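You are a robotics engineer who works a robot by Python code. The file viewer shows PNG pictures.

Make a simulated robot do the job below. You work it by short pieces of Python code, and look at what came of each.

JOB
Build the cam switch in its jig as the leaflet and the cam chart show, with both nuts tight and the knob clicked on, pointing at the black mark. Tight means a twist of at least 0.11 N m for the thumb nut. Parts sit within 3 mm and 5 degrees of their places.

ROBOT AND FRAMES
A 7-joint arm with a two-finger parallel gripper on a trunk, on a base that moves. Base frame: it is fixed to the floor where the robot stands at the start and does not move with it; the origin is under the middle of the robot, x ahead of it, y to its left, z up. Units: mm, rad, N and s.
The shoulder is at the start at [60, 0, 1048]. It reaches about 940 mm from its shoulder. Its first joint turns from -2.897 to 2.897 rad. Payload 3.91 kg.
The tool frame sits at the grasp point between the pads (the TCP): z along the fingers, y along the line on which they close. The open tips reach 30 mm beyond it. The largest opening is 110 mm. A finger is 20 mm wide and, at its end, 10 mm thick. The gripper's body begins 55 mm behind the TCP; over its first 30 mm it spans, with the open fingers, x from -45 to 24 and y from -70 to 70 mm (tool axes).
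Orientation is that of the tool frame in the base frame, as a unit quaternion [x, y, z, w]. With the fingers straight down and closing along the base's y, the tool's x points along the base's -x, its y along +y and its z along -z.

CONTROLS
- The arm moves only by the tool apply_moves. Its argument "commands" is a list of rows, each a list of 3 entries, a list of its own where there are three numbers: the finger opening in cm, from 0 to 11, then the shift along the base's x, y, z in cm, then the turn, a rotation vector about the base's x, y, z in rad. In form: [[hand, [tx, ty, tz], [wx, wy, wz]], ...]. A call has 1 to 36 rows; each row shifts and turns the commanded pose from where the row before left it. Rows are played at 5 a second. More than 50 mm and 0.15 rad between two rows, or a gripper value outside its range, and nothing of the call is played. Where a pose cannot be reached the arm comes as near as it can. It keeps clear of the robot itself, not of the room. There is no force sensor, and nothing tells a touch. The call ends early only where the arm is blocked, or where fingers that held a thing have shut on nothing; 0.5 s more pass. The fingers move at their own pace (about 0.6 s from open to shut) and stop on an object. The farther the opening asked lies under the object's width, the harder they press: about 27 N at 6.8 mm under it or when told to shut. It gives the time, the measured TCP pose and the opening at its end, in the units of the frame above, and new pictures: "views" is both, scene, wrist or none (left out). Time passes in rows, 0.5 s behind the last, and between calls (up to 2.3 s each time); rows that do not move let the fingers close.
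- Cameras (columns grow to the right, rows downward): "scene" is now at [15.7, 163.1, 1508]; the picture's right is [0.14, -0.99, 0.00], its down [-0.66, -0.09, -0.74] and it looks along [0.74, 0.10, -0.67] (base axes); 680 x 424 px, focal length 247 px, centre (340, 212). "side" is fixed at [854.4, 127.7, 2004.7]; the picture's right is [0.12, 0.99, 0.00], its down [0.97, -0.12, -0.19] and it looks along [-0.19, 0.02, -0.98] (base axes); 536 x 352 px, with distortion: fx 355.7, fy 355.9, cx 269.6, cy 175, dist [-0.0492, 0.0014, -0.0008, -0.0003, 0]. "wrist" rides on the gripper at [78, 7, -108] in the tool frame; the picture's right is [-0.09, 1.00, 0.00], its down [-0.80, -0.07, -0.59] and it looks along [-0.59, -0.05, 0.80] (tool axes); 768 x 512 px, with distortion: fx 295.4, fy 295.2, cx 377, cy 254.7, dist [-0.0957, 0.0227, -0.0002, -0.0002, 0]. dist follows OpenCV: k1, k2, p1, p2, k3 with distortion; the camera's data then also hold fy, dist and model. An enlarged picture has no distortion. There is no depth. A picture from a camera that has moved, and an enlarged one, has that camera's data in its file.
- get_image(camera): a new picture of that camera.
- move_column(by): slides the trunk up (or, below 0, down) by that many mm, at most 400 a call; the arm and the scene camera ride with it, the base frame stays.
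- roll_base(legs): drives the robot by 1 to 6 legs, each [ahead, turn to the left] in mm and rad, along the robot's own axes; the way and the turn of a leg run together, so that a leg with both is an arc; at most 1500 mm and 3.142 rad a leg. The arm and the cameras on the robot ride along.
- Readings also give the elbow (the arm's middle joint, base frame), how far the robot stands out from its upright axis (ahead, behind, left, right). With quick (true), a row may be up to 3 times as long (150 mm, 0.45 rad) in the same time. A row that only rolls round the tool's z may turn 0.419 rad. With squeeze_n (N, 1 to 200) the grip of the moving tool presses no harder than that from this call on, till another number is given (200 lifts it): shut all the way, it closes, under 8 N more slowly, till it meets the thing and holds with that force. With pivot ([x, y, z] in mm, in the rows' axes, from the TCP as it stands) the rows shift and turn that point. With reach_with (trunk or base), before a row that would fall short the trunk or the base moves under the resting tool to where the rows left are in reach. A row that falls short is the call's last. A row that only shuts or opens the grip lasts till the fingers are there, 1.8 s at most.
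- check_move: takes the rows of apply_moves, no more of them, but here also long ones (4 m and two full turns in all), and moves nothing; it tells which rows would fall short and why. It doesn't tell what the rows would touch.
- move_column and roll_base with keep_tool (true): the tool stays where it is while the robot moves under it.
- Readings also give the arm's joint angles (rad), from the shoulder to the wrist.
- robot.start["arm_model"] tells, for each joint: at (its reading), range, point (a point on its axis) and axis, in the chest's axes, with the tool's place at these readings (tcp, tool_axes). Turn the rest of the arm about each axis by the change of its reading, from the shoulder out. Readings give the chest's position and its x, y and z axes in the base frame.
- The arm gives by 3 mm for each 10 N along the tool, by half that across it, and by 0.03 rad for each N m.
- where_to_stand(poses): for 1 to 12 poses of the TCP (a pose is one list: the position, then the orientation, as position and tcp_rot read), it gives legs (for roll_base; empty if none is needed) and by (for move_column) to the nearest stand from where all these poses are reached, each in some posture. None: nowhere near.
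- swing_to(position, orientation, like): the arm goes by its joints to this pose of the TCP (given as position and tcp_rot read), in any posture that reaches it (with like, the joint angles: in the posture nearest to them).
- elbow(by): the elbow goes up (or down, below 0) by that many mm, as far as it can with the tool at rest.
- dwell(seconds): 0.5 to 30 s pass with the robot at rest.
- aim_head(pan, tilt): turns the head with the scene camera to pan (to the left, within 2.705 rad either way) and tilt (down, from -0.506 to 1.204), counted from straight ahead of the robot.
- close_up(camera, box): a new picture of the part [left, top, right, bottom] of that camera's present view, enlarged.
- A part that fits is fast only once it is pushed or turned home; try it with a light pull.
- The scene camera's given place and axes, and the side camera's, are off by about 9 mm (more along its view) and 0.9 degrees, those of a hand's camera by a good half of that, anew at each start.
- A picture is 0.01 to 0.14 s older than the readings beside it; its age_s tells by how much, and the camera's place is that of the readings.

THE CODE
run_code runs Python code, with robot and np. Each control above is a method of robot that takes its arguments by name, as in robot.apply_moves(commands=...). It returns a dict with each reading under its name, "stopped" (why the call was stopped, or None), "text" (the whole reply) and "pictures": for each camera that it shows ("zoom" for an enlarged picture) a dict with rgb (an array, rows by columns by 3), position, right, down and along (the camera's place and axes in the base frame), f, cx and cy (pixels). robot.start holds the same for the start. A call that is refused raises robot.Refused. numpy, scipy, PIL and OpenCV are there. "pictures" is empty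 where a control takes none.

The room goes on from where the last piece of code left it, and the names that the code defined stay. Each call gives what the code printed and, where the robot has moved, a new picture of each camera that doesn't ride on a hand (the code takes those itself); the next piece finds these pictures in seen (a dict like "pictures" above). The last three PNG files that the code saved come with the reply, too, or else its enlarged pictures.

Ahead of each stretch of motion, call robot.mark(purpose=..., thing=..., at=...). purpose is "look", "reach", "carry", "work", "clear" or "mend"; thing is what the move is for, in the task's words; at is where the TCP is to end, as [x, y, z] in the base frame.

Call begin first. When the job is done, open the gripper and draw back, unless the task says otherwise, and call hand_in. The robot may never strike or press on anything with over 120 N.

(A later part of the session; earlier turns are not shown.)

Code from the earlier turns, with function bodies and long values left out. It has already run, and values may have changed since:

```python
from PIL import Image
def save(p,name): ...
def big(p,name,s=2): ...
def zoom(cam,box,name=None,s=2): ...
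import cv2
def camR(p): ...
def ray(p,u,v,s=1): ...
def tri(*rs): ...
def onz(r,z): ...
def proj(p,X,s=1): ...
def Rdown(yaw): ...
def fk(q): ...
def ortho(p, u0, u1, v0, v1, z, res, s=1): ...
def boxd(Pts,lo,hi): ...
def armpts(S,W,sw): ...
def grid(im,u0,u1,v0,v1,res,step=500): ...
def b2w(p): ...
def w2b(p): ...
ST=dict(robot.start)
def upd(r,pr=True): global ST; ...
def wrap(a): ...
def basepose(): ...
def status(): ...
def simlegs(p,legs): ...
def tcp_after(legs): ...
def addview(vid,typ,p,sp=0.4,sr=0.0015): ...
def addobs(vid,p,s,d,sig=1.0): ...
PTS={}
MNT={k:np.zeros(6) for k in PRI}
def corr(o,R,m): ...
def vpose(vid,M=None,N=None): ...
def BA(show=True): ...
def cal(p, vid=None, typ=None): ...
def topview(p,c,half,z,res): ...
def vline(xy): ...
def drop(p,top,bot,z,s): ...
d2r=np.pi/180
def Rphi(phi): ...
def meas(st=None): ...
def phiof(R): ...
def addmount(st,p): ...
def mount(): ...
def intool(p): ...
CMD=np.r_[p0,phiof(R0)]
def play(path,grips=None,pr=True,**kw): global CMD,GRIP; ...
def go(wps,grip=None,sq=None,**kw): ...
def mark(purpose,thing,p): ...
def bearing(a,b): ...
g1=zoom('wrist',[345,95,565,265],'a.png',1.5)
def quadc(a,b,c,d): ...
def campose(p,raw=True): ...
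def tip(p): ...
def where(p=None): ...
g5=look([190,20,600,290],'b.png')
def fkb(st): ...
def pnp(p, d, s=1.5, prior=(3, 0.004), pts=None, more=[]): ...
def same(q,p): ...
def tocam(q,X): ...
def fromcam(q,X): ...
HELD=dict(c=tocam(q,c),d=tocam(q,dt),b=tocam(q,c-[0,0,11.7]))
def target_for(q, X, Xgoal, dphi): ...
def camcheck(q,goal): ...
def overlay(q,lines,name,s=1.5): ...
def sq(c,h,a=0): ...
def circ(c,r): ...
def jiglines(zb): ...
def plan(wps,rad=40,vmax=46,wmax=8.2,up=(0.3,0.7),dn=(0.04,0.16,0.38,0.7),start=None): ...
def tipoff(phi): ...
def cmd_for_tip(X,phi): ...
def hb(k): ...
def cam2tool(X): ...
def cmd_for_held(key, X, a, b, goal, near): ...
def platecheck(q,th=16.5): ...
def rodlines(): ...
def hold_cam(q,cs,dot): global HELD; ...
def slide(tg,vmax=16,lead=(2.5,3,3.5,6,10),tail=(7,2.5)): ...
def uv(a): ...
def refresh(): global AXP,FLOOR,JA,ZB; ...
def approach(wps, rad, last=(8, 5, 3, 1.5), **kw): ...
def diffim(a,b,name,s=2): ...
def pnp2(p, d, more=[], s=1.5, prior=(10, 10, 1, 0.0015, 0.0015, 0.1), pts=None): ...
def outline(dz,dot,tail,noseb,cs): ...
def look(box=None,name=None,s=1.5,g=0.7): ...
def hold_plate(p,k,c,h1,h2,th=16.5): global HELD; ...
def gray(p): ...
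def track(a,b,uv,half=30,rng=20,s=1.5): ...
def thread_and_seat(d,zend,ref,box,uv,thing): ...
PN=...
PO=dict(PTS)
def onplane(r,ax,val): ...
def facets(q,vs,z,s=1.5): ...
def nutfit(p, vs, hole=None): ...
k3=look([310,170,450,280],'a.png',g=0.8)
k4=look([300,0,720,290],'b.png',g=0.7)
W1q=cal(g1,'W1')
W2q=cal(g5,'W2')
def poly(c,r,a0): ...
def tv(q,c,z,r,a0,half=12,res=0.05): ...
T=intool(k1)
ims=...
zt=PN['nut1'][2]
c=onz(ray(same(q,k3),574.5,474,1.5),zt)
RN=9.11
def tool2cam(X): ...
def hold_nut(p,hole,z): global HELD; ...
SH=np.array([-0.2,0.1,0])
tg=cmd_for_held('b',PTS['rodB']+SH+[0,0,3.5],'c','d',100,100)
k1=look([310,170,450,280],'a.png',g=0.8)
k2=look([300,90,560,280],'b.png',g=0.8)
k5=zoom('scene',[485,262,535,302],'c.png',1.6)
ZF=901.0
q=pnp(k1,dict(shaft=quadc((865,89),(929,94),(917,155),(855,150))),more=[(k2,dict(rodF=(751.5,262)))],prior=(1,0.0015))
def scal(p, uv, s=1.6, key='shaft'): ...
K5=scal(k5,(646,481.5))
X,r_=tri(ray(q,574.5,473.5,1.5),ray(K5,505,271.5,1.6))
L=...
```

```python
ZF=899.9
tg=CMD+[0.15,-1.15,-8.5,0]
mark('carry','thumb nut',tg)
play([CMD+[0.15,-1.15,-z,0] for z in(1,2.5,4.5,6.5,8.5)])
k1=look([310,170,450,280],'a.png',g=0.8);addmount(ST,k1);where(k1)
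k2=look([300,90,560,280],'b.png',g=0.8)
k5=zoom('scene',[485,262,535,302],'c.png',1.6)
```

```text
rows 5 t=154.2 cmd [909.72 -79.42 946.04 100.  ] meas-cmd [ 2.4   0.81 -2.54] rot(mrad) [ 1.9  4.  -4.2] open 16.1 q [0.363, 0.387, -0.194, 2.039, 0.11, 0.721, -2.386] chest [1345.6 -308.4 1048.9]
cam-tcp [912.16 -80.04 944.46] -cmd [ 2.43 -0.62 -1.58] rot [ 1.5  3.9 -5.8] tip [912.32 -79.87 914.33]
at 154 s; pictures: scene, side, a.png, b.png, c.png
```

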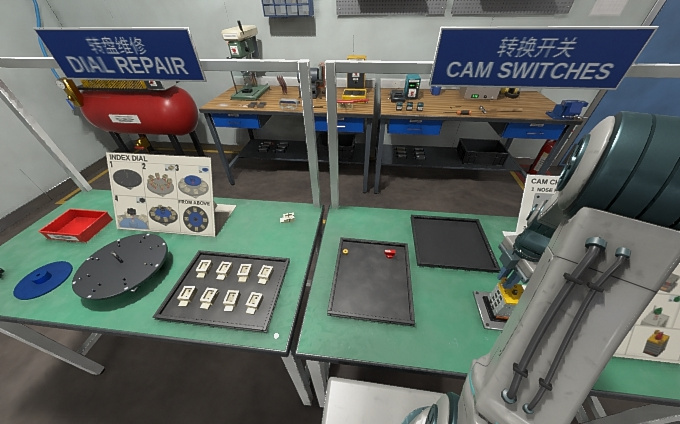

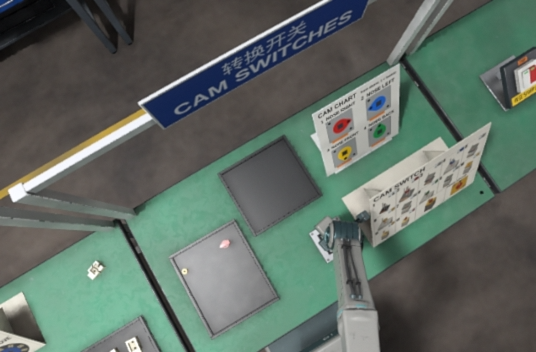

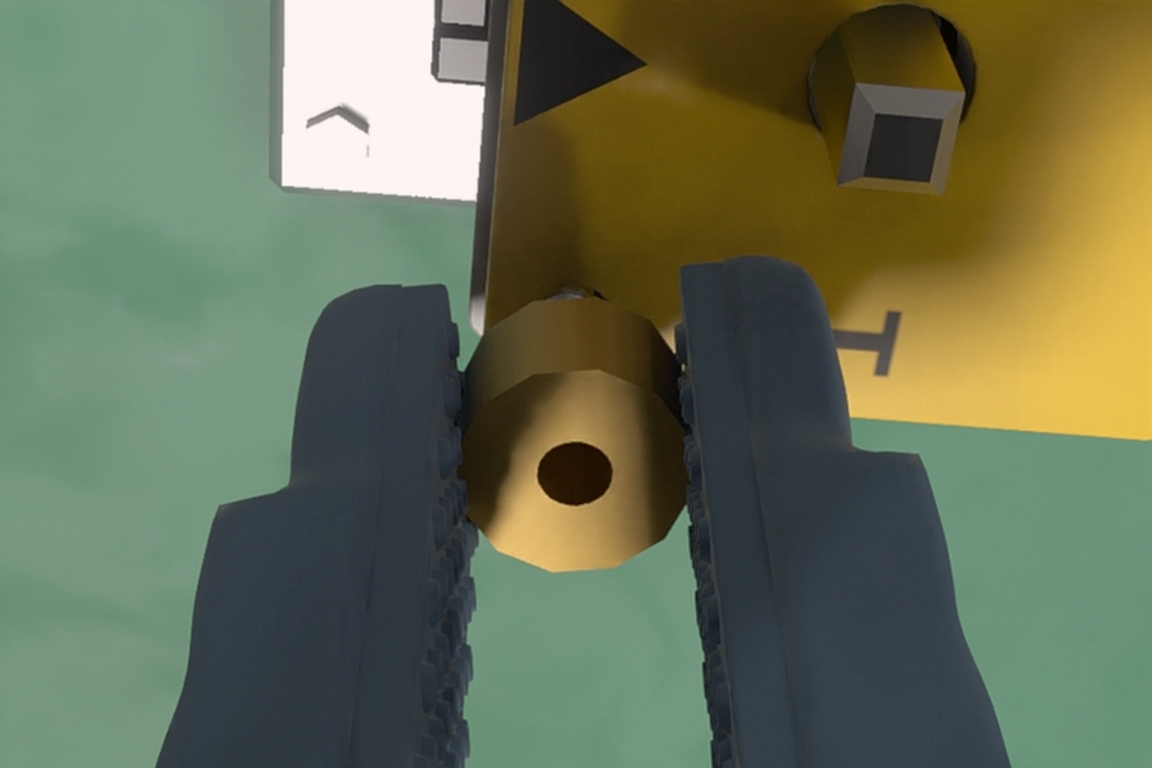

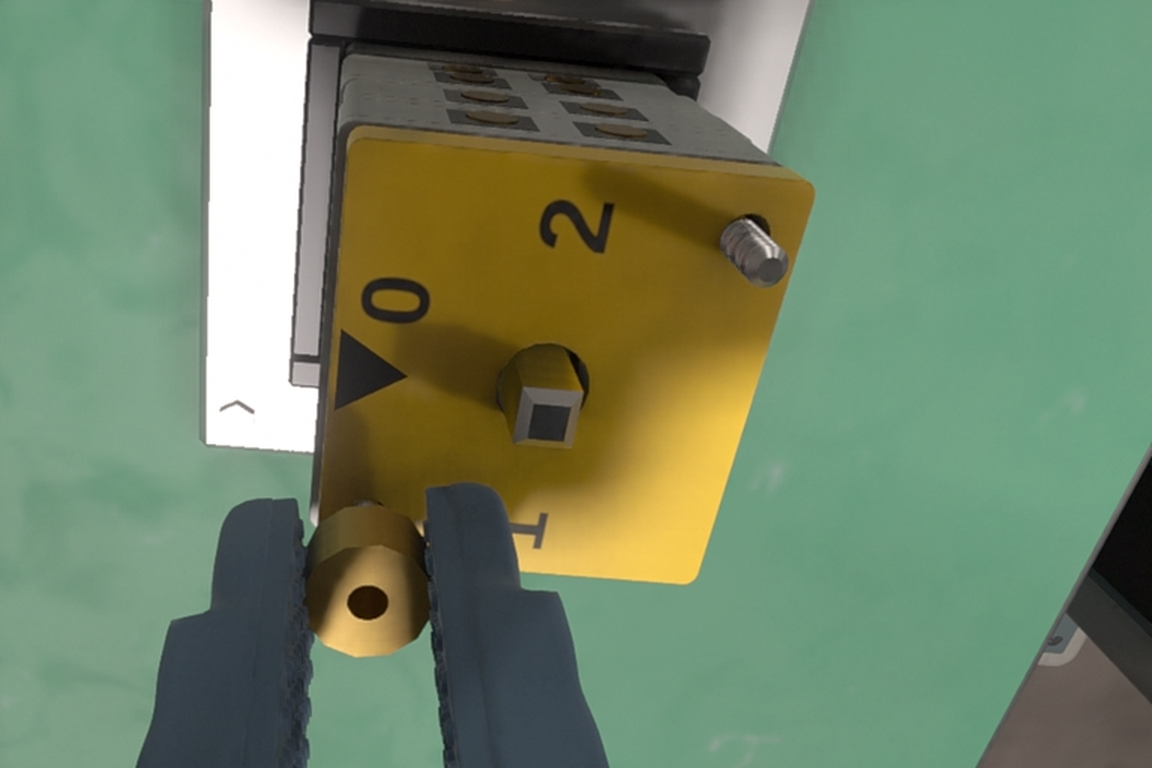

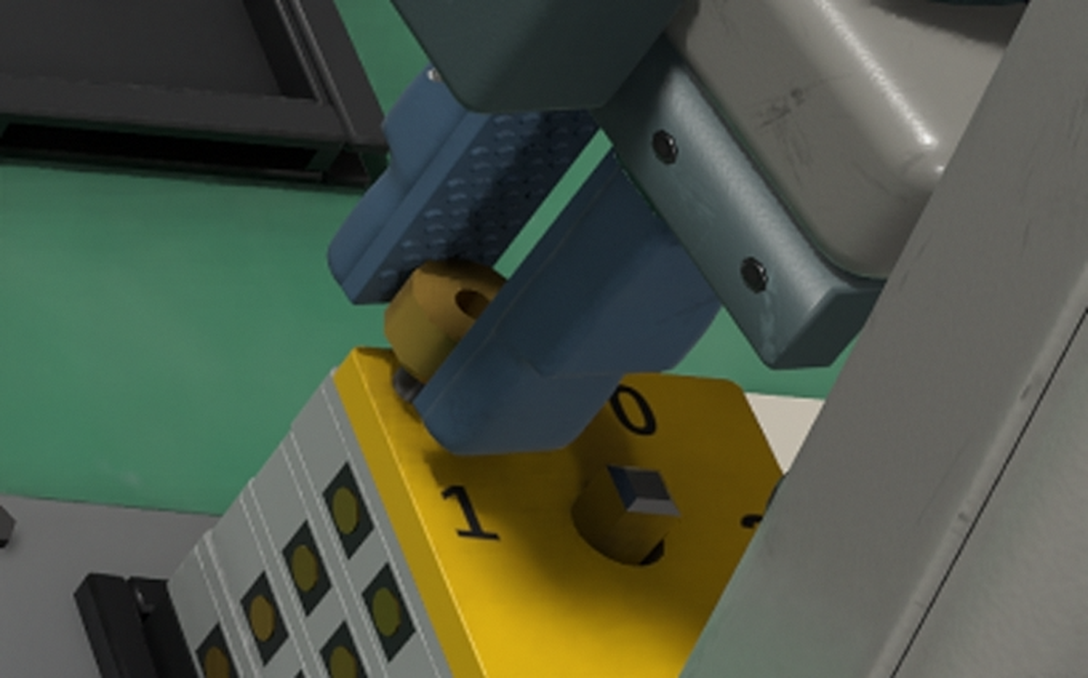

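```python
def nutstate(q,rod='rodB'):
    c=fromcam(q,HELD['c']);print('nut top-rod',(c-PTS[rod]).round(2),'gap to face',round(c[2]-15.2-ZF,2),'off',(tip(q)-CMD[:3]-tipoff(CMD[3])).round(2))
fs=quadc((876,114),(943,119),(931,183),(865,178));fr=np.array([770,271.])
q=pnp(k1,dict(shaft=fs),more=[(k2,dict(rodF=fr))],prior=(1.5,0.0015));nutstate(q)
mark('carry','thumb nut',CMD+[0,0,-4.5,0])
play([CMD+[-0.2,0,-z,0] for z in(1.5,3,4.5)])
a1=look([310,170,450,280],'a.png',g=0.8);addmount(ST,a1);where(a1)
a2=look([300,90,560,280])
fs=fs+track(k1,a1,fs,half=36,rng=20)[0];fr=fr+track(k2,a2,fr,half=14,rng=15)[0];k1,k2=a1,a2
q=pnp(k1,dict(shaft=fs),more=[(k2,dict(rodF=fr))],prior=(1.5,0.0015));nutstate(q)
k5=zoom('scene',[485,262,535,302],'c.png',1.6)
```

```text
pnp corr [-1.28 -1.86 -1.2   0.2  -0.03 -0.46] res 0.9
nut top-rod [ 0.21  0.15 11.04] gap to face 10.22 off [ 0.84  1.54 -1.71]
rows 3 t=155.2 cmd [909.52 -79.42 941.54 100.  ] meas-cmd [ 1.64 -2.05 -1.74] rot(mrad) [ 1.9  4.  -4.2] open 16.1 q [0.365, 0.396, -0.19, 2.042, 0.113, 0.71, -2.386] chest [1345.8 -308.5 1048.9]
cam-tcp [910.69 -80.02 939.46] -cmd [ 1.16 -0.6  -2.08] rot [ 2.9  3.6 -6.3] tip [910.84 -79.78 909.33]
 pnp corr [-0.04 -1.17 -1.22  0.12  0.12 -0.3 ] res 0.7
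nut top-rod [ 0.04 -0.22  6.46] gap to face 5.64 off [ 0.89  1.16 -1.78]
at 155 s; pictures: scene, side, a.png, c.png
```

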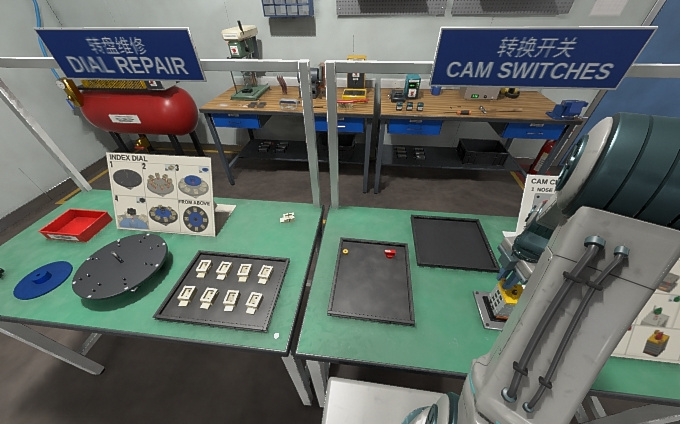

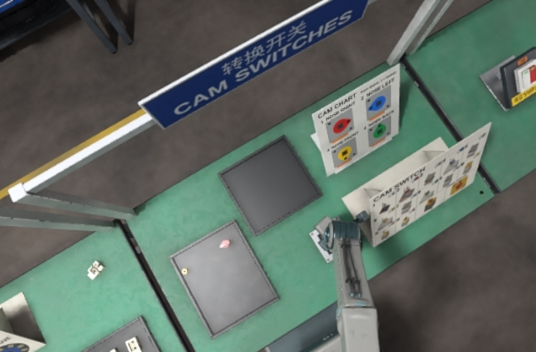

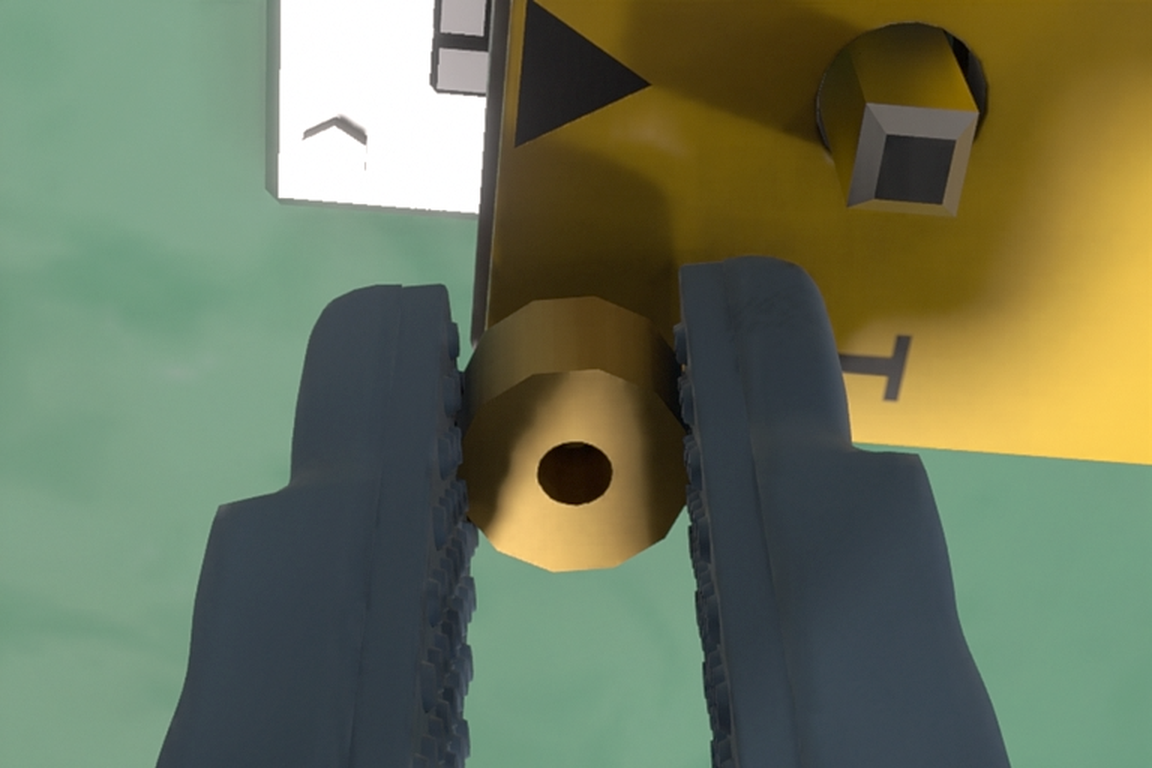

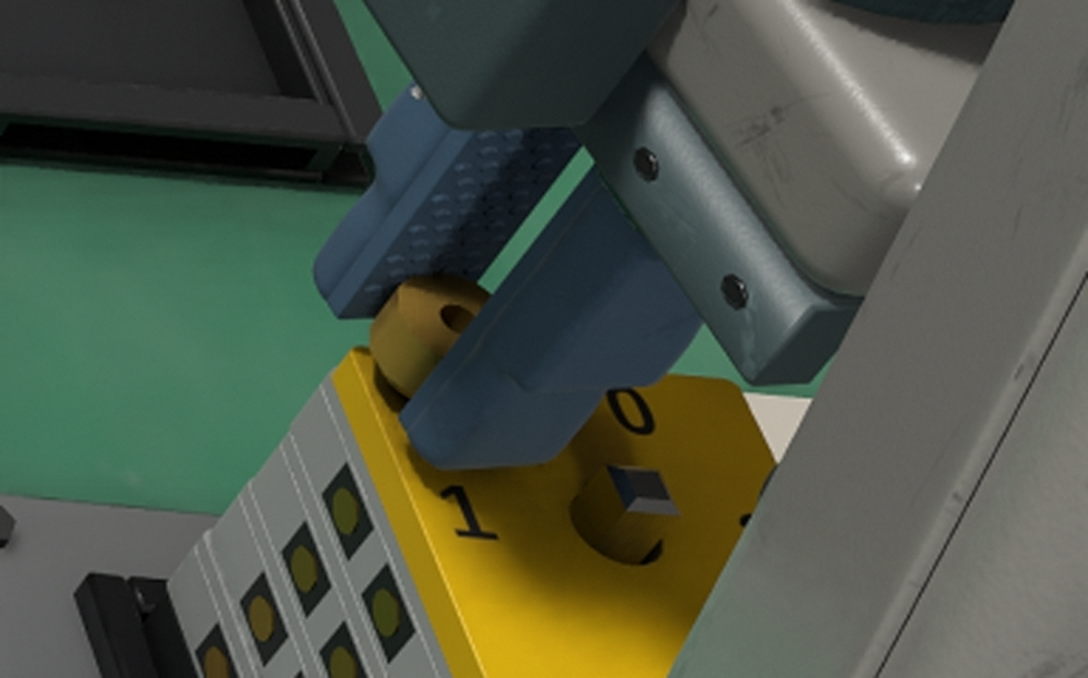

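```python
mark('carry','thumb nut',CMD+[0,0,-4.5,0])
play([CMD+[0,0.1,-z,0] for z in(1.5,3,4.5)])
a1=look([310,170,450,280],'a.png',g=0.8);addmount(ST,a1);where(a1)
a2=look([300,90,560,280])
fs=fs+track(k1,a1,fs,half=36,rng=20)[0];fr=fr+track(k2,a2,fr,half=14,rng=15)[0];print('slip',track(k1,a1,(574,474),half=30));k1,k2=a1,a2
q=pnp(k1,dict(shaft=fs),more=[(k2,dict(rodF=fr))],prior=(1.5,0.0015));nutstate(q)
```

```text
rows 3 t=156.0 cmd [909.52 -79.32 937.04 100.  ] meas-cmd [ 2.32 -1.14  2.36] rot(mrad) [ 2.3  6.8 -6. ] open 16.2 q [0.363, 0.398, -0.19, 2.044, 0.112, 0.703, -2.382] chest [1345.7 -309.5 1048.7]
cam-tcp [910.21 -80.04 939.16] -cmd [ 0.69 -0.72  2.12] rot [ 4.1  4.5 -6.5] tip [910.31 -79.75 909.02]
slip (array([-0.608,  0.367]), 0.8696727156639099)
 pnp corr [ 0.24 -1.74 -0.81  0.2   0.14 -0.29] res 0.5
nut top-rod [-0.23  0.06  5.48] gap to face 4.66 off [0.64 1.34 1.75]
at 156 s; pictures: scene, side, a.png
```

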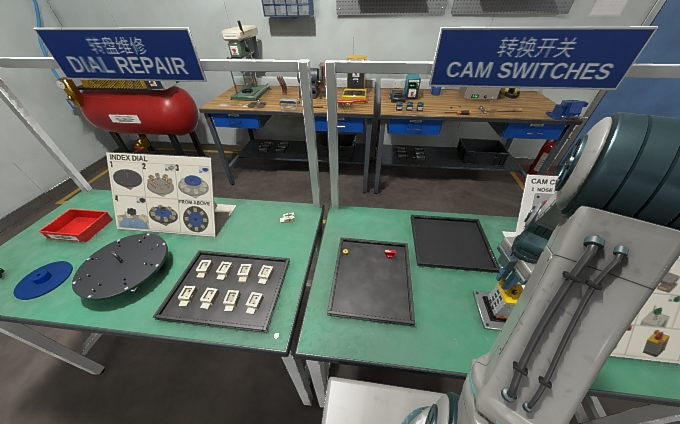

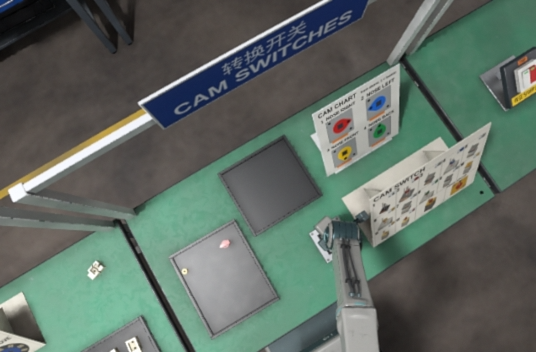

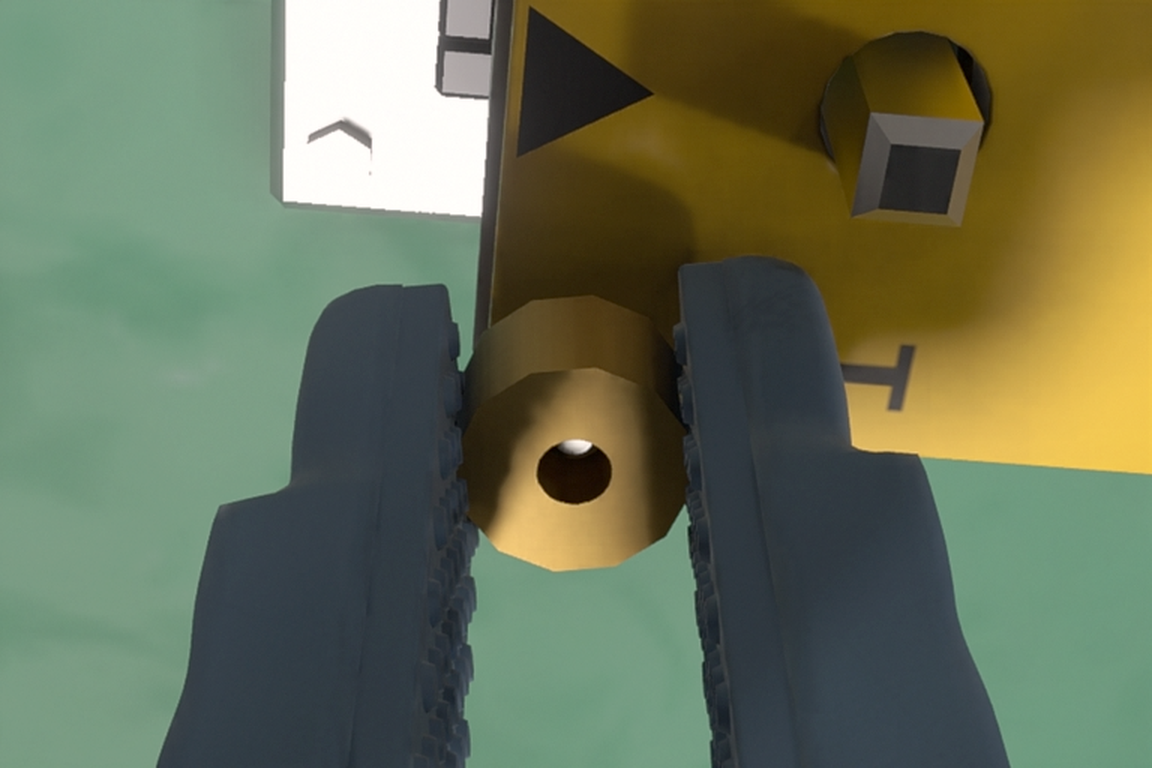

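```python
def rollrows(start,deg,step=23.5,ramp=(0.35,0.7)):
    n=1
    while True:
        sp=np.array([min(ramp[k] if k<len(ramp) else 1,ramp[n-1-k] if n-1-k<len(ramp) else 1) for k in range(n)])
        if sp.sum()*step>=abs(deg): break
        n+=1
    return [np.array(start)+[0,0,0,a] for a in np.cumsum(sp)/sp.sum()*deg]
s0=CMD+[0.3,-0.2,1.3,-4]
mark('work','thumb nut',s0)
play([s0]+rollrows(s0,-326))
k1=look([310,170,450,280],'a.png',g=0.8);addmount(ST,k1);where(k1)
k2=look([250,70,520,290],'b.png',g=0.8);print(ST['text'])
```

```text
rows 17 t=159.8 cmd [ 909.82  -79.52  938.34 -230.  ] meas-cmd [ 2.82 -0.86  0.76] rot(mrad) [ 2.4  3.2 -7.3] open 15.9 q [-0.452, 0.97, -1.408, 2.042, 1.077, 1.185, 2.559] chest [1346.6 -308.3 1047. ]
cam-tcp [911.38 -79.88 937.62] -cmd [ 1.55 -0.36 -0.72] rot [ 1.2  3.3 -5.9] tip [911.37 -79.58 907.45]
time_s: 159.8
position: [864.9, 302.2, 939.1]
tcp_rot: [0.226, 0.974, 0.0, -0.002]
opening: 15.9
joint angles: [-0.452, 0.97, -1.408, 2.042, 1.077, 1.185, 2.559]
elbow: [1061.2, 36.6, 1258.3]
joints allow a turn about the tool's z of: [0.524, -6.283]
trunk travel left (down, up): [-493.0, 117.0]
robot x, y, heading: [1353.8, 272.8, -2.737]
stands out: [507.0, 253.0, 258.0, 308.0]
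chest position: [1354.2, 273.0, 1047.0]
chest axes: [[-0.9197, -0.3927, 0.0001], [0.3927, -0.9197, -0.0001], [0.0001, 0.0, 1.0]]
head pan, tilt: [0.14, 0.733]
at 160 s; pictures: scene, side, a.png, b.png
```

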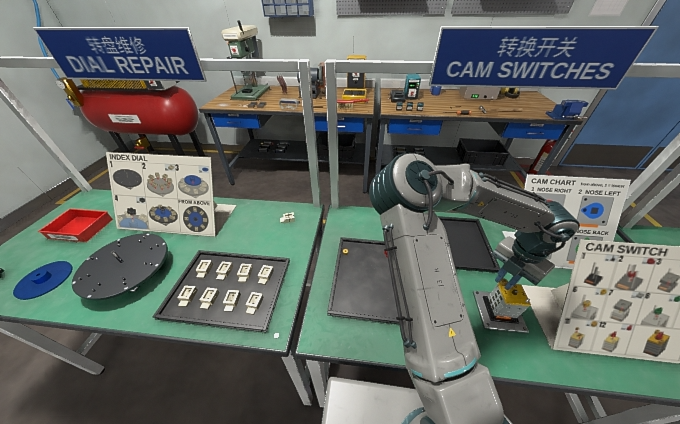

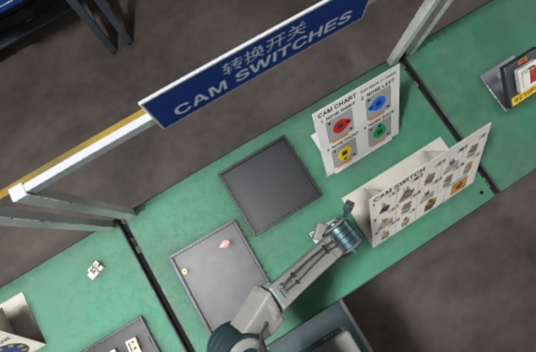

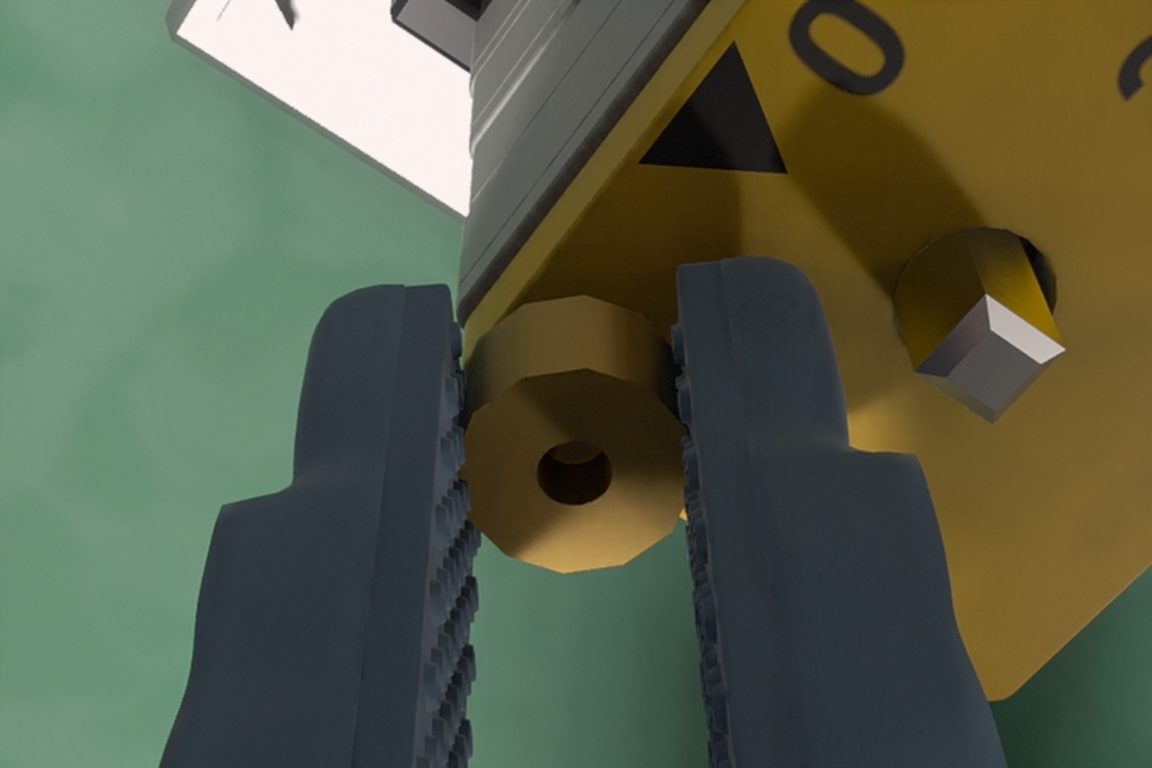

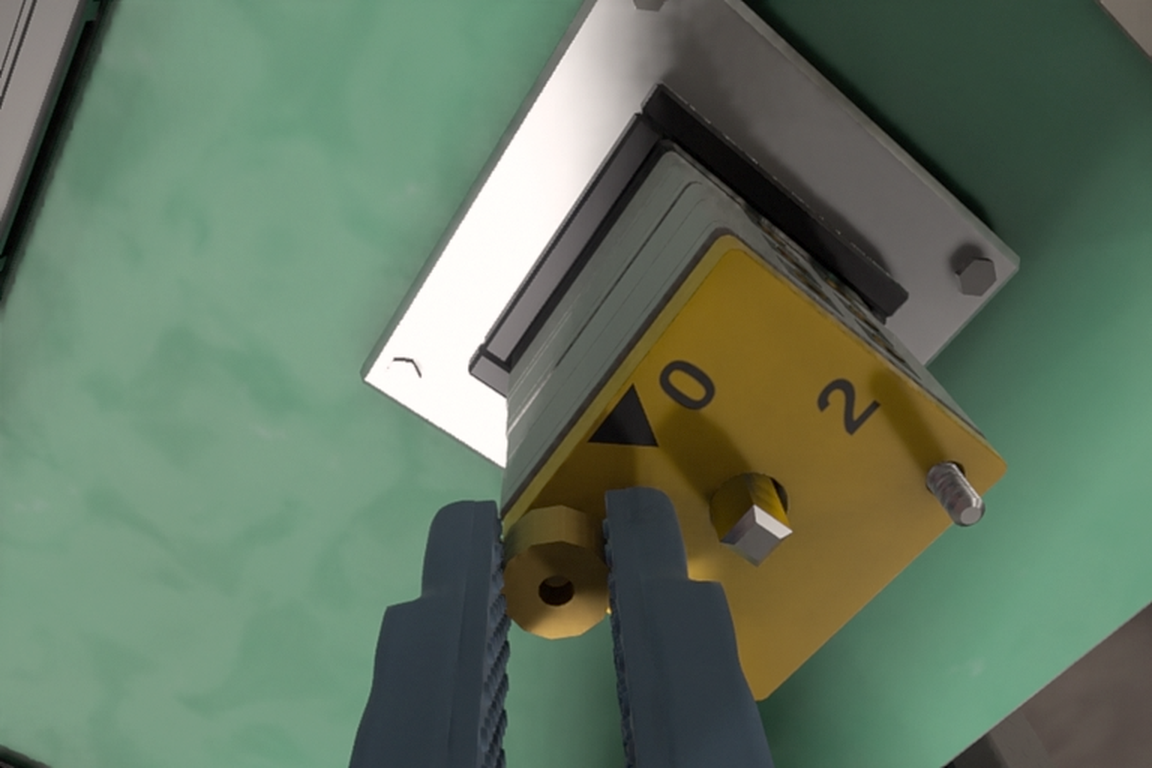

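```python
q=pnp(k1,dict(shaft=quadc((991,330),(1043,366),(996,412),(944,378))),more=[(k2,dict(rodF=(969.5,515)))],prior=(1.5,0.0015));nutstate(q)
def depth_in_hole(p,hole,edge,z=19.06):
    # far edge of the rod's flat tip seen in the nut's bore -> depth under the nut's top
    T=intool(p);c=onz(ray(T,*hole,1.5),z);o,d=ray(T,*edge,1.5);X=o+d*((c[0]-1.55)-o[0])/d[0];return X[2]-z
print('depth',depth_in_hole(a1,(574,472),(575,454.5)),depth_in_hole(k1,(574.5,473),(575,463.5)))
def rewind(phi,zgrip,lift=9):
    c=CMD.copy();up=c+[0,0,lift,0];R=rollrows(up,phi-c[3],ramp=(0.5,));dn=np.r_[c[:2],zgrip,phi]
    mark('reach','thumb nut',dn)
    path=[c,up]+R+[dn+[0,0,2.5,0],dn,dn]
    play(path,[26]+[28]*(len(R)+3)+[0])
def turn(deg,press=2.0):
    s0=CMD+[0,0,-press,np.sign(deg)*4];mark('work','thumb nut',s0)
    play([s0]+rollrows(s0,deg-np.sign(deg)*4))
rewind(100,939.4)
b0=look([310,170,450,280],'a.png',g=0.8);where(b0)
```

```text
pnp corr [-0.42 -1.52 -1.57  0.26  0.06 -0.12] res 0.5
nut top-rod [-0.32  0.12  4.65] gap to face 3.83 off [-0.14  1.23 -0.36]
depth 4.912975547210724 3.7686799736787613
rows 21 t=164.9 cmd [909.82 -79.52 939.4  100.  ] meas-cmd [ 2.21  0.95 -2.4 ] rot(mrad) [ 0.   0.  -1.5] open 16.9 q [0.363, 0.403, -0.194, 2.035, 0.115, 0.714, -2.391] chest [1346.6 -308.3 1047.4]
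cam-tcp [910.24 -80.09 937.55] -cmd [ 0.41 -0.56 -1.85] rot [-0.1 -1.4 -2.9] tip [910.5  -79.91 907.38]
at 165 s; pictures: scene, side, a.png
```

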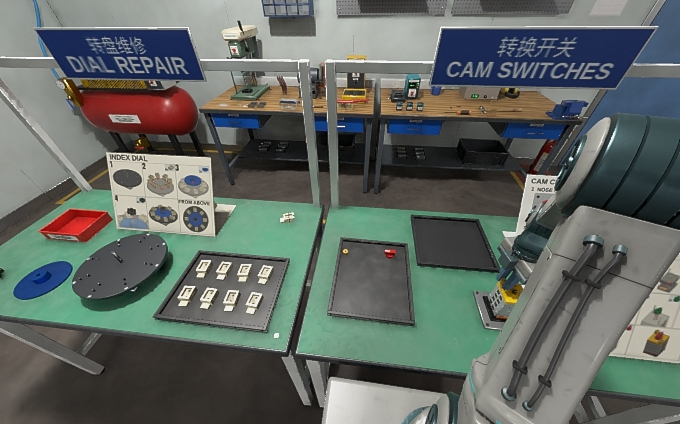

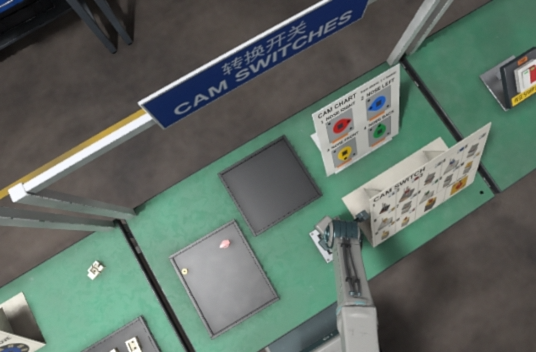

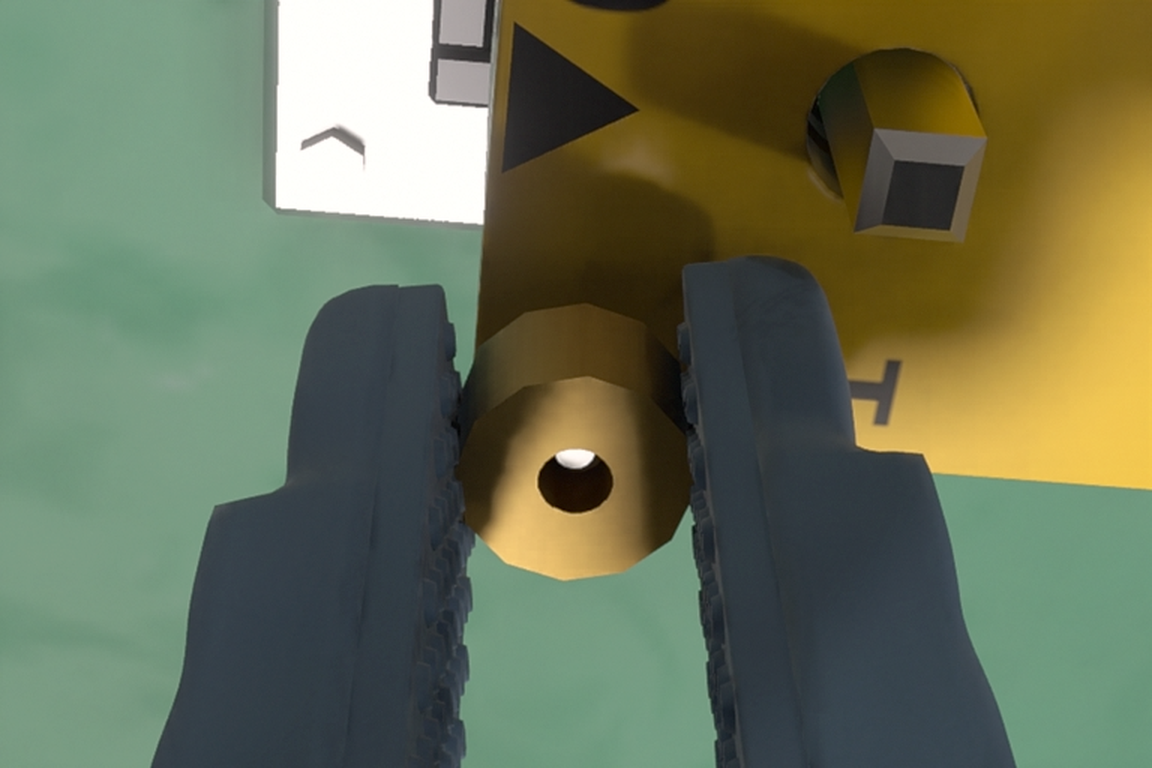

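```python
def crop(p,g=0.8): return (255*(np.asarray(p['rgb'])[170:420,270:500]/255.)**g).astype(np.uint8)
def strip(ps,name='a.png'): big(dict(rgb=np.hstack([crop(p) for p in ps])),name,1.5)
NB=[310,170,450,280];ps=[b0]
turn(-330);ps.append(look(NB));where(ps[-1])
rewind(100,938.9);ps.append(look(NB))
turn(-330);ps.append(look(NB));where(ps[-1])
strip(ps)
k5=zoom('scene',[470,262,550,336],'c.png',1.6)
```

```text
rows 17 t=168.7 cmd [ 909.82  -79.52  937.4  -230.  ] meas-cmd [ 0.82 -1.39  0.  ] rot(mrad) [ 1.2  1.6 -9.3] open 16.8 q [-0.457, 0.997, -1.426, 2.042, 1.096, 1.206, 2.548] chest [1346.6 -308.2 1047.4]
cam-tcp [911.29 -80.25 937.13] -cmd [ 1.47 -0.72 -0.27] rot [ 1.2  3.1 -7. ] tip [911.29 -79.94 906.96]
rows 21 t=173.8 cmd [909.82 -79.52 938.9  100.  ] meas-cmd [ 0.51 -1.36 -1.2 ] rot(mrad) [ 5.6 -0.7 -6. ] open 16.5 q [0.342, 0.403, -0.215, 2.039, 0.124, 0.71, -2.395] chest [1346.6 -308.2 1047.5]
rows 17 t=177.6 cmd [ 909.82  -79.52  936.9  -230.  ] meas-cmd [1.71 0.08 0.3 ] rot(mrad) [-1.2 -1.6  0.9] open 16.6 q [-0.452, 1.0, -1.422, 2.037, 1.094, 1.211, 2.541] chest [1345.2 -308.  1048.2]
cam-tcp [911.31 -78.89 935.55] -cmd [ 1.48  0.63 -1.35] rot [-2.  -1.9  1. ] tip [911.46 -78.68 905.38]
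at 178 s; pictures: scene, side, a.png, c.png
```

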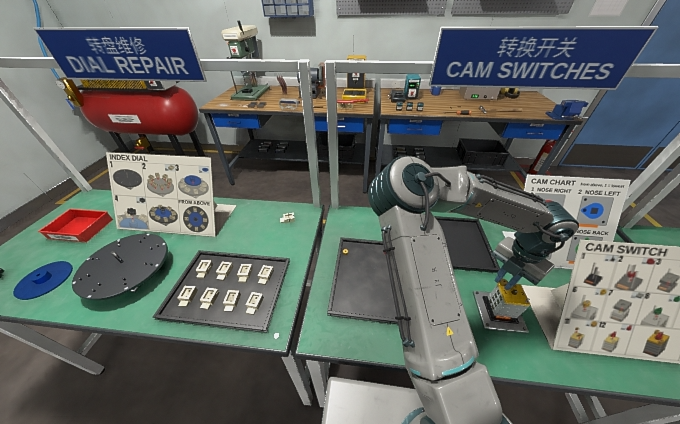

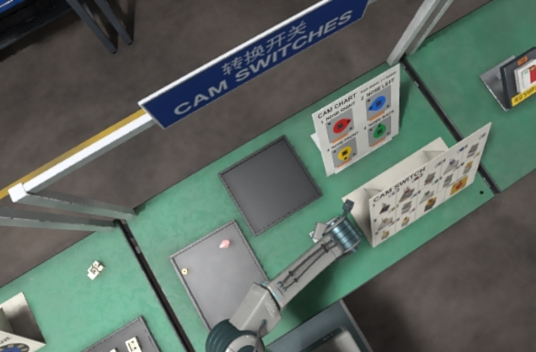

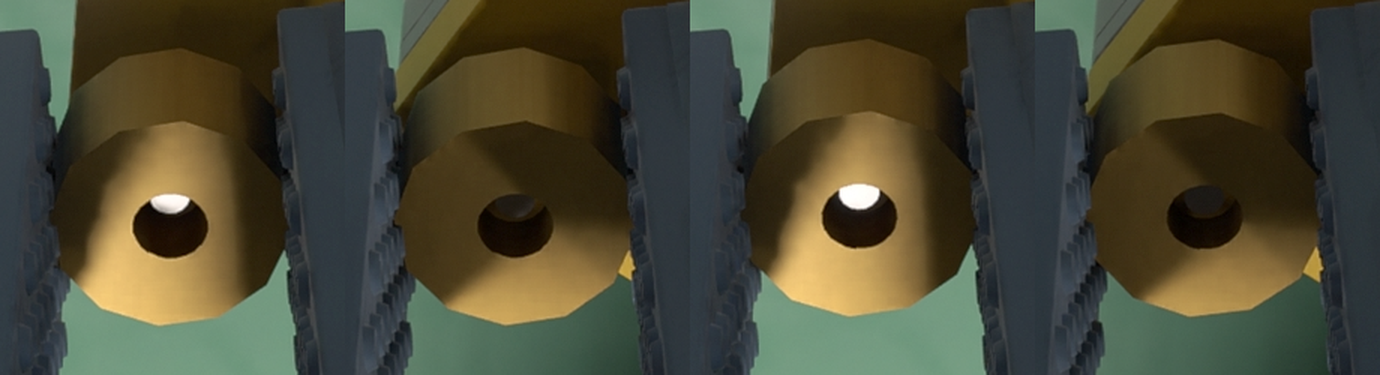

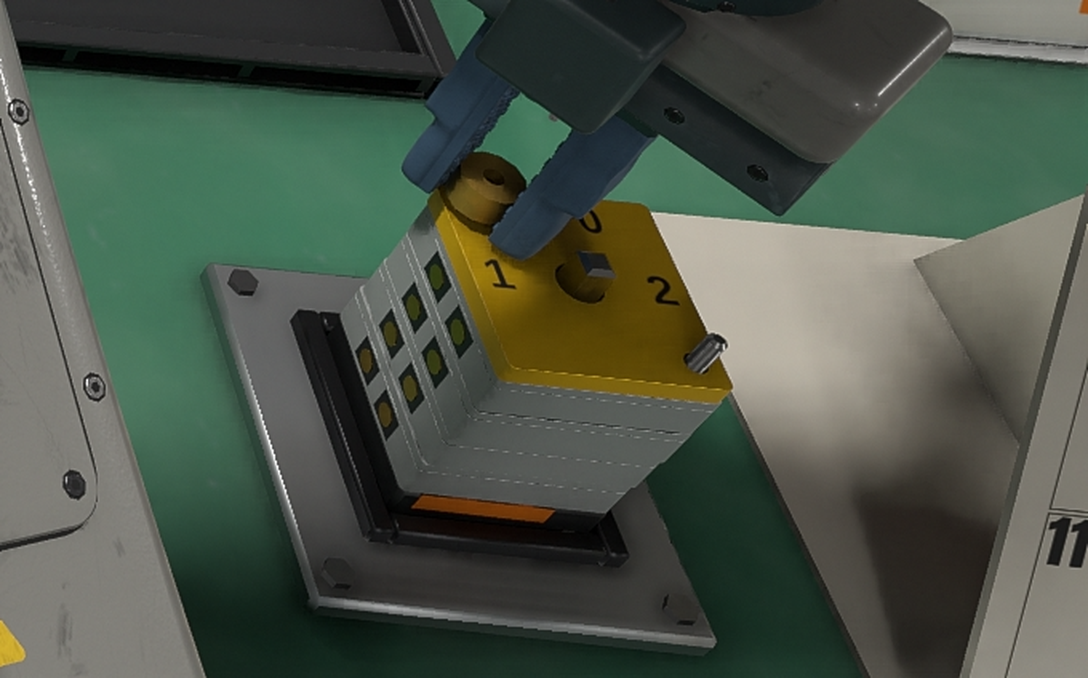

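```python
from scipy.ndimage import gaussian_filter,map_coordinates
from scipy.optimize import minimize
def nutangle(p,z=19.0):
    res=0.08;half=13;im=topview(intool(p),[-1,0.3],half,z,res).astype(np.float32)**0.6
    gx=np.stack([gaussian_filter(im[...,c],1.2,order=(1,0)) for c in range(3)]);gy=np.stack([gaussian_filter(im[...,c],1.2,order=(0,1)) for c in range(3)])
    def samp(x,y,nx,ny):
        co=[(x+half)/res,(y+half)/res]
        g=np.array([map_coordinates(gx[c],co,order=1)*nx+map_coordinates(gy[c],co,order=1)*ny for c in range(3)]);return np.sqrt(np.linalg.norm(g,axis=0)).mean()
    t=np.linspace(0,2*np.pi,40,endpoint=False)
    best=max((samp(a+2.8*np.cos(t),b+2.8*np.sin(t),np.cos(t),np.sin(t)),a,b) for a in np.arange(-3,3,0.1) for b in np.arange(-0.4,0.41,0.1))
    _,cx,cy=best;th=np.r_[np.linspace(-48,48,50),np.linspace(132,228,50)]*d2r
    def sc(a,r,dx=0):
        n=np.round((th/d2r-a)/30)*30*d2r+a*d2r;rr=r*np.cos(15*d2r)/np.cos(th-n)
        return samp(cx+dx+rr*np.cos(th),cy+rr*np.sin(th),np.cos(n),np.sin(n))
    b=max((sc(a,r,dx),a,r,dx) for a in np.arange(-15,15,1.5) for r in np.arange(8.85,9.4,0.05) for dx in(-0.1,0,0.1))
    r=minimize(lambda x:-sc(x[0]*20,x[1],x[2]),[b[1]/20,b[2],b[3]],method='Nelder-Mead',options=dict(initial_simplex=np.array([b[1]/20,b[2],b[3]])+np.vstack([np.zeros(3),np.eye(3)*0.03])))
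    return np.array([-r.x[0]*20,r.x[1],cx-1+r.x[2],cy+0.3]).round(2)   # angle: + = anticlockwise from above
for p in [a1,k1]+ps: print(nutangle(p))
def turn_watch(parts,press=2.0):
    out=[look(NB)];a0=nutangle(out[0])[0];slipped=False
    for i,d in enumerate(parts):
        if i==0 and press: turn(d,press)
        else: mark('work','thumb nut',CMD);play(rollrows(CMD,d))
        out.append(look(NB));where(out[-1]);a=nutangle(out[-1]);da=(a[0]-a0+15)%30-15;print('nut',a,'turned in hand',round(da,1));a0=a[0]
        if abs(da)>4: slipped=True;break
    strip(out);return out,slipped
rewind(100,938.0)
ps,sl=turn_watch([-110,-110,-110])
```

```text
[ 0.92  9.07 -0.82  0.2 ]
[ 5.06  9.07 -0.93  0.2 ]
[ 4.84  9.07 -1.62  0.2 ]
[ 5.94  9.07 -1.6   0.2 ]
[ 5.46  9.06 -0.77  0.2 ]
[ 3.31  9.04 -0.85  0.2 ]
rows 21 t=182.6 cmd [909.82 -79.52 938.   100.  ] meas-cmd [ 0.89  0.22 -2.  ] rot(mrad) [-3.2 -2.5 -1.5] open 15.9 q [0.349, 0.41, -0.211, 2.037, 0.127, 0.71, -2.403] chest [1345.1 -307.8 1048.2]
rows 8 t=184.6 cmd [909.82 -79.52 936.   -10.  ] meas-cmd [ 2.49 -0.61 -1.5 ] rot(mrad) [ 3.1  3.2 -8.9] open 15.8 q [-0.035, 0.487, -0.684, 2.044, 0.447, 0.756, -0.759] chest [1345.2 -307.9 1048.6]
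cam-tcp [912.18 -79.73 934.89] -cmd [ 2.36 -0.21 -1.11] rot [  1.7   2.9 -10.2] tip [912.2  -79.95 904.72]
nut [ 4.8   9.08 -1.75  0.2 ] turned in hand 0.6
rows 7 t=186.4 cmd [ 909.82  -79.52  936.   -120.  ] meas-cmd [ 1.58 -1.18 -1.1 ] rot(mrad) [-0.6  1.9 -7.9] open 15.8 q [-0.339, 0.714, -1.134, 2.04, 0.824, 0.941, 0.836] chest [1345.  -308.1 1048.3]
cam-tcp [910.74 -80.3  933.96] -cmd [ 0.91 -0.77 -2.04] rot [ 1.7 -0.4 -4.8] tip [910.46 -80.25 903.79]
nut [ 4.84  9.16 -1.72  0.2 ] turned in hand 0.0
rows 7 t=188.1 cmd [ 909.82  -79.52  936.   -230.  ] meas-cmd [ 1.7  -0.91 -1.3 ] rot(mrad) [ 0.8  4.4 -7.3] open 15.8 q [-0.456, 1.011, -1.429, 2.042, 1.11, 1.216, 2.539] chest [1344.7 -308.3 1047.3]
cam-tcp [911.68 -79.57 933.15] -cmd [ 1.86 -0.04 -2.85] rot [-0.5  2.6 -8.2] tip [911.7  -79.31 902.99]
nut [ 5.33  9.13 -1.73  0.2 ] turned in hand 0.5
at 188 s; pictures: scene, side, a.png
```

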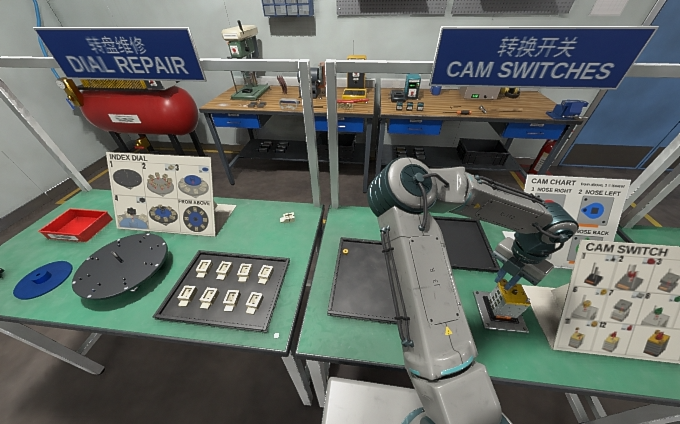

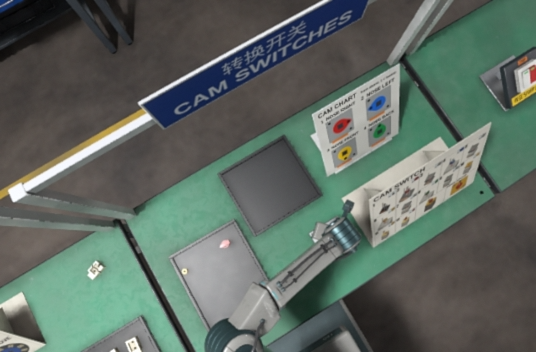

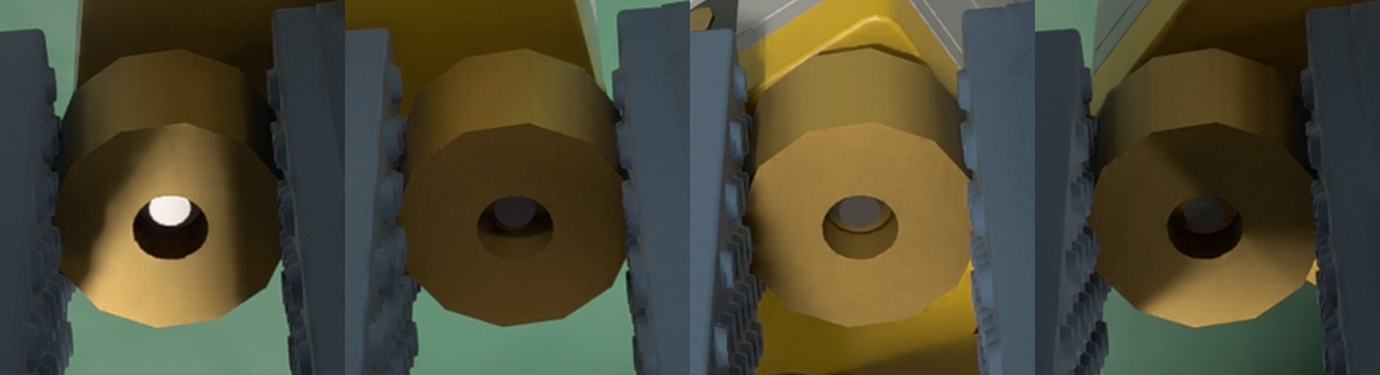

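```python
rewind(100,937.5)
ps,sl=turn_watch([-160,-170],press=2.3)
```

```text
rows 21 t=193.1 cmd [909.82 -79.52 937.5  100.  ] meas-cmd [-0.18 -0.94 -2.6 ] rot(mrad) [ 2.5 -3.2 -4.2] open 16.6 q [0.326, 0.412, -0.237, 2.039, 0.141, 0.707, -2.414] chest [1344.8 -308.2 1047.7]
rows 10 t=195.5 cmd [909.82 -79.52 935.2  -60.  ] meas-cmd [-0.29 -1.43 -0.8 ] rot(mrad) [ 7.1 -1.1 -7. ] open 15.7 q [-0.199, 0.576, -0.906, 2.04, 0.62, 0.822, -0.038] chest [1347.1 -308.2 1048.2]
cam-tcp [910.25 -80.45 933.9 ] -cmd [ 0.43 -0.93 -1.3 ] rot [ 4.6 -2.1 -4.9] tip [910.18 -80.56 903.73]
nut [-8.88  9.1  -1.46  0.1 ] turned in hand -13.7
at 195 s; pictures: scene, side, a.png
```

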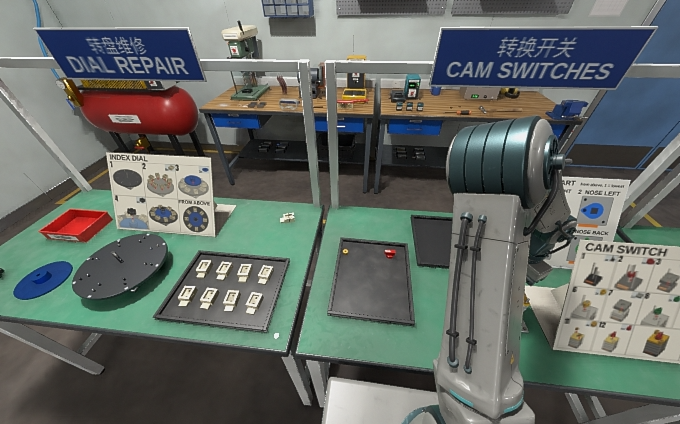

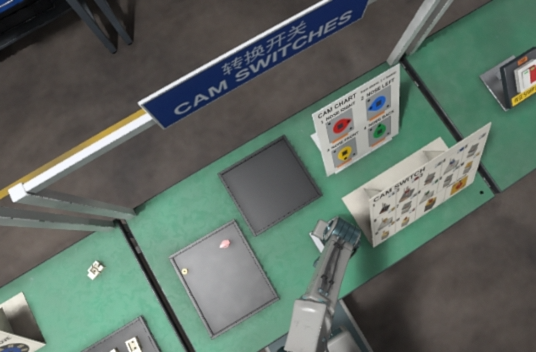

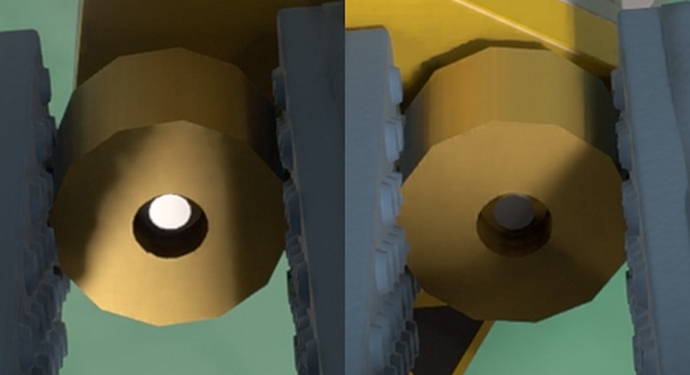

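```python
a0=nutangle(ps[-1])
mark('work','thumb nut',CMD)
play(rollrows(CMD,-20,step=6,ramp=(0.6,)))
p1=look(NB,'a.png',g=0.8);where(p1);a=nutangle(p1);print(a,'slip',(a[0]-a0[0])%30)
wA=look([250,70,520,290],'b.png',g=0.8)
```

```text
rows 5 t=196.8 cmd [909.82 -79.52 935.2  -80.  ] meas-cmd [-0.13 -1.07 -0.8 ] rot(mrad) [-1.6 -1.2 -1.5] open 15.7 q [-0.25, 0.621, -0.99, 2.037, 0.695, 0.864, 0.237] chest [1347.  -308.4 1047.8]
cam-tcp [910.75 -78.11 933.87] -cmd [ 0.92  1.41 -1.33] rot [-0.9 -0.6  0.3] tip [910.55 -78.33 903.7 ]
[-6.19  9.15 -1.4   0.2 ] slip 2.6900000000000004
at 197 s; pictures: scene, side, a.png, b.png
```

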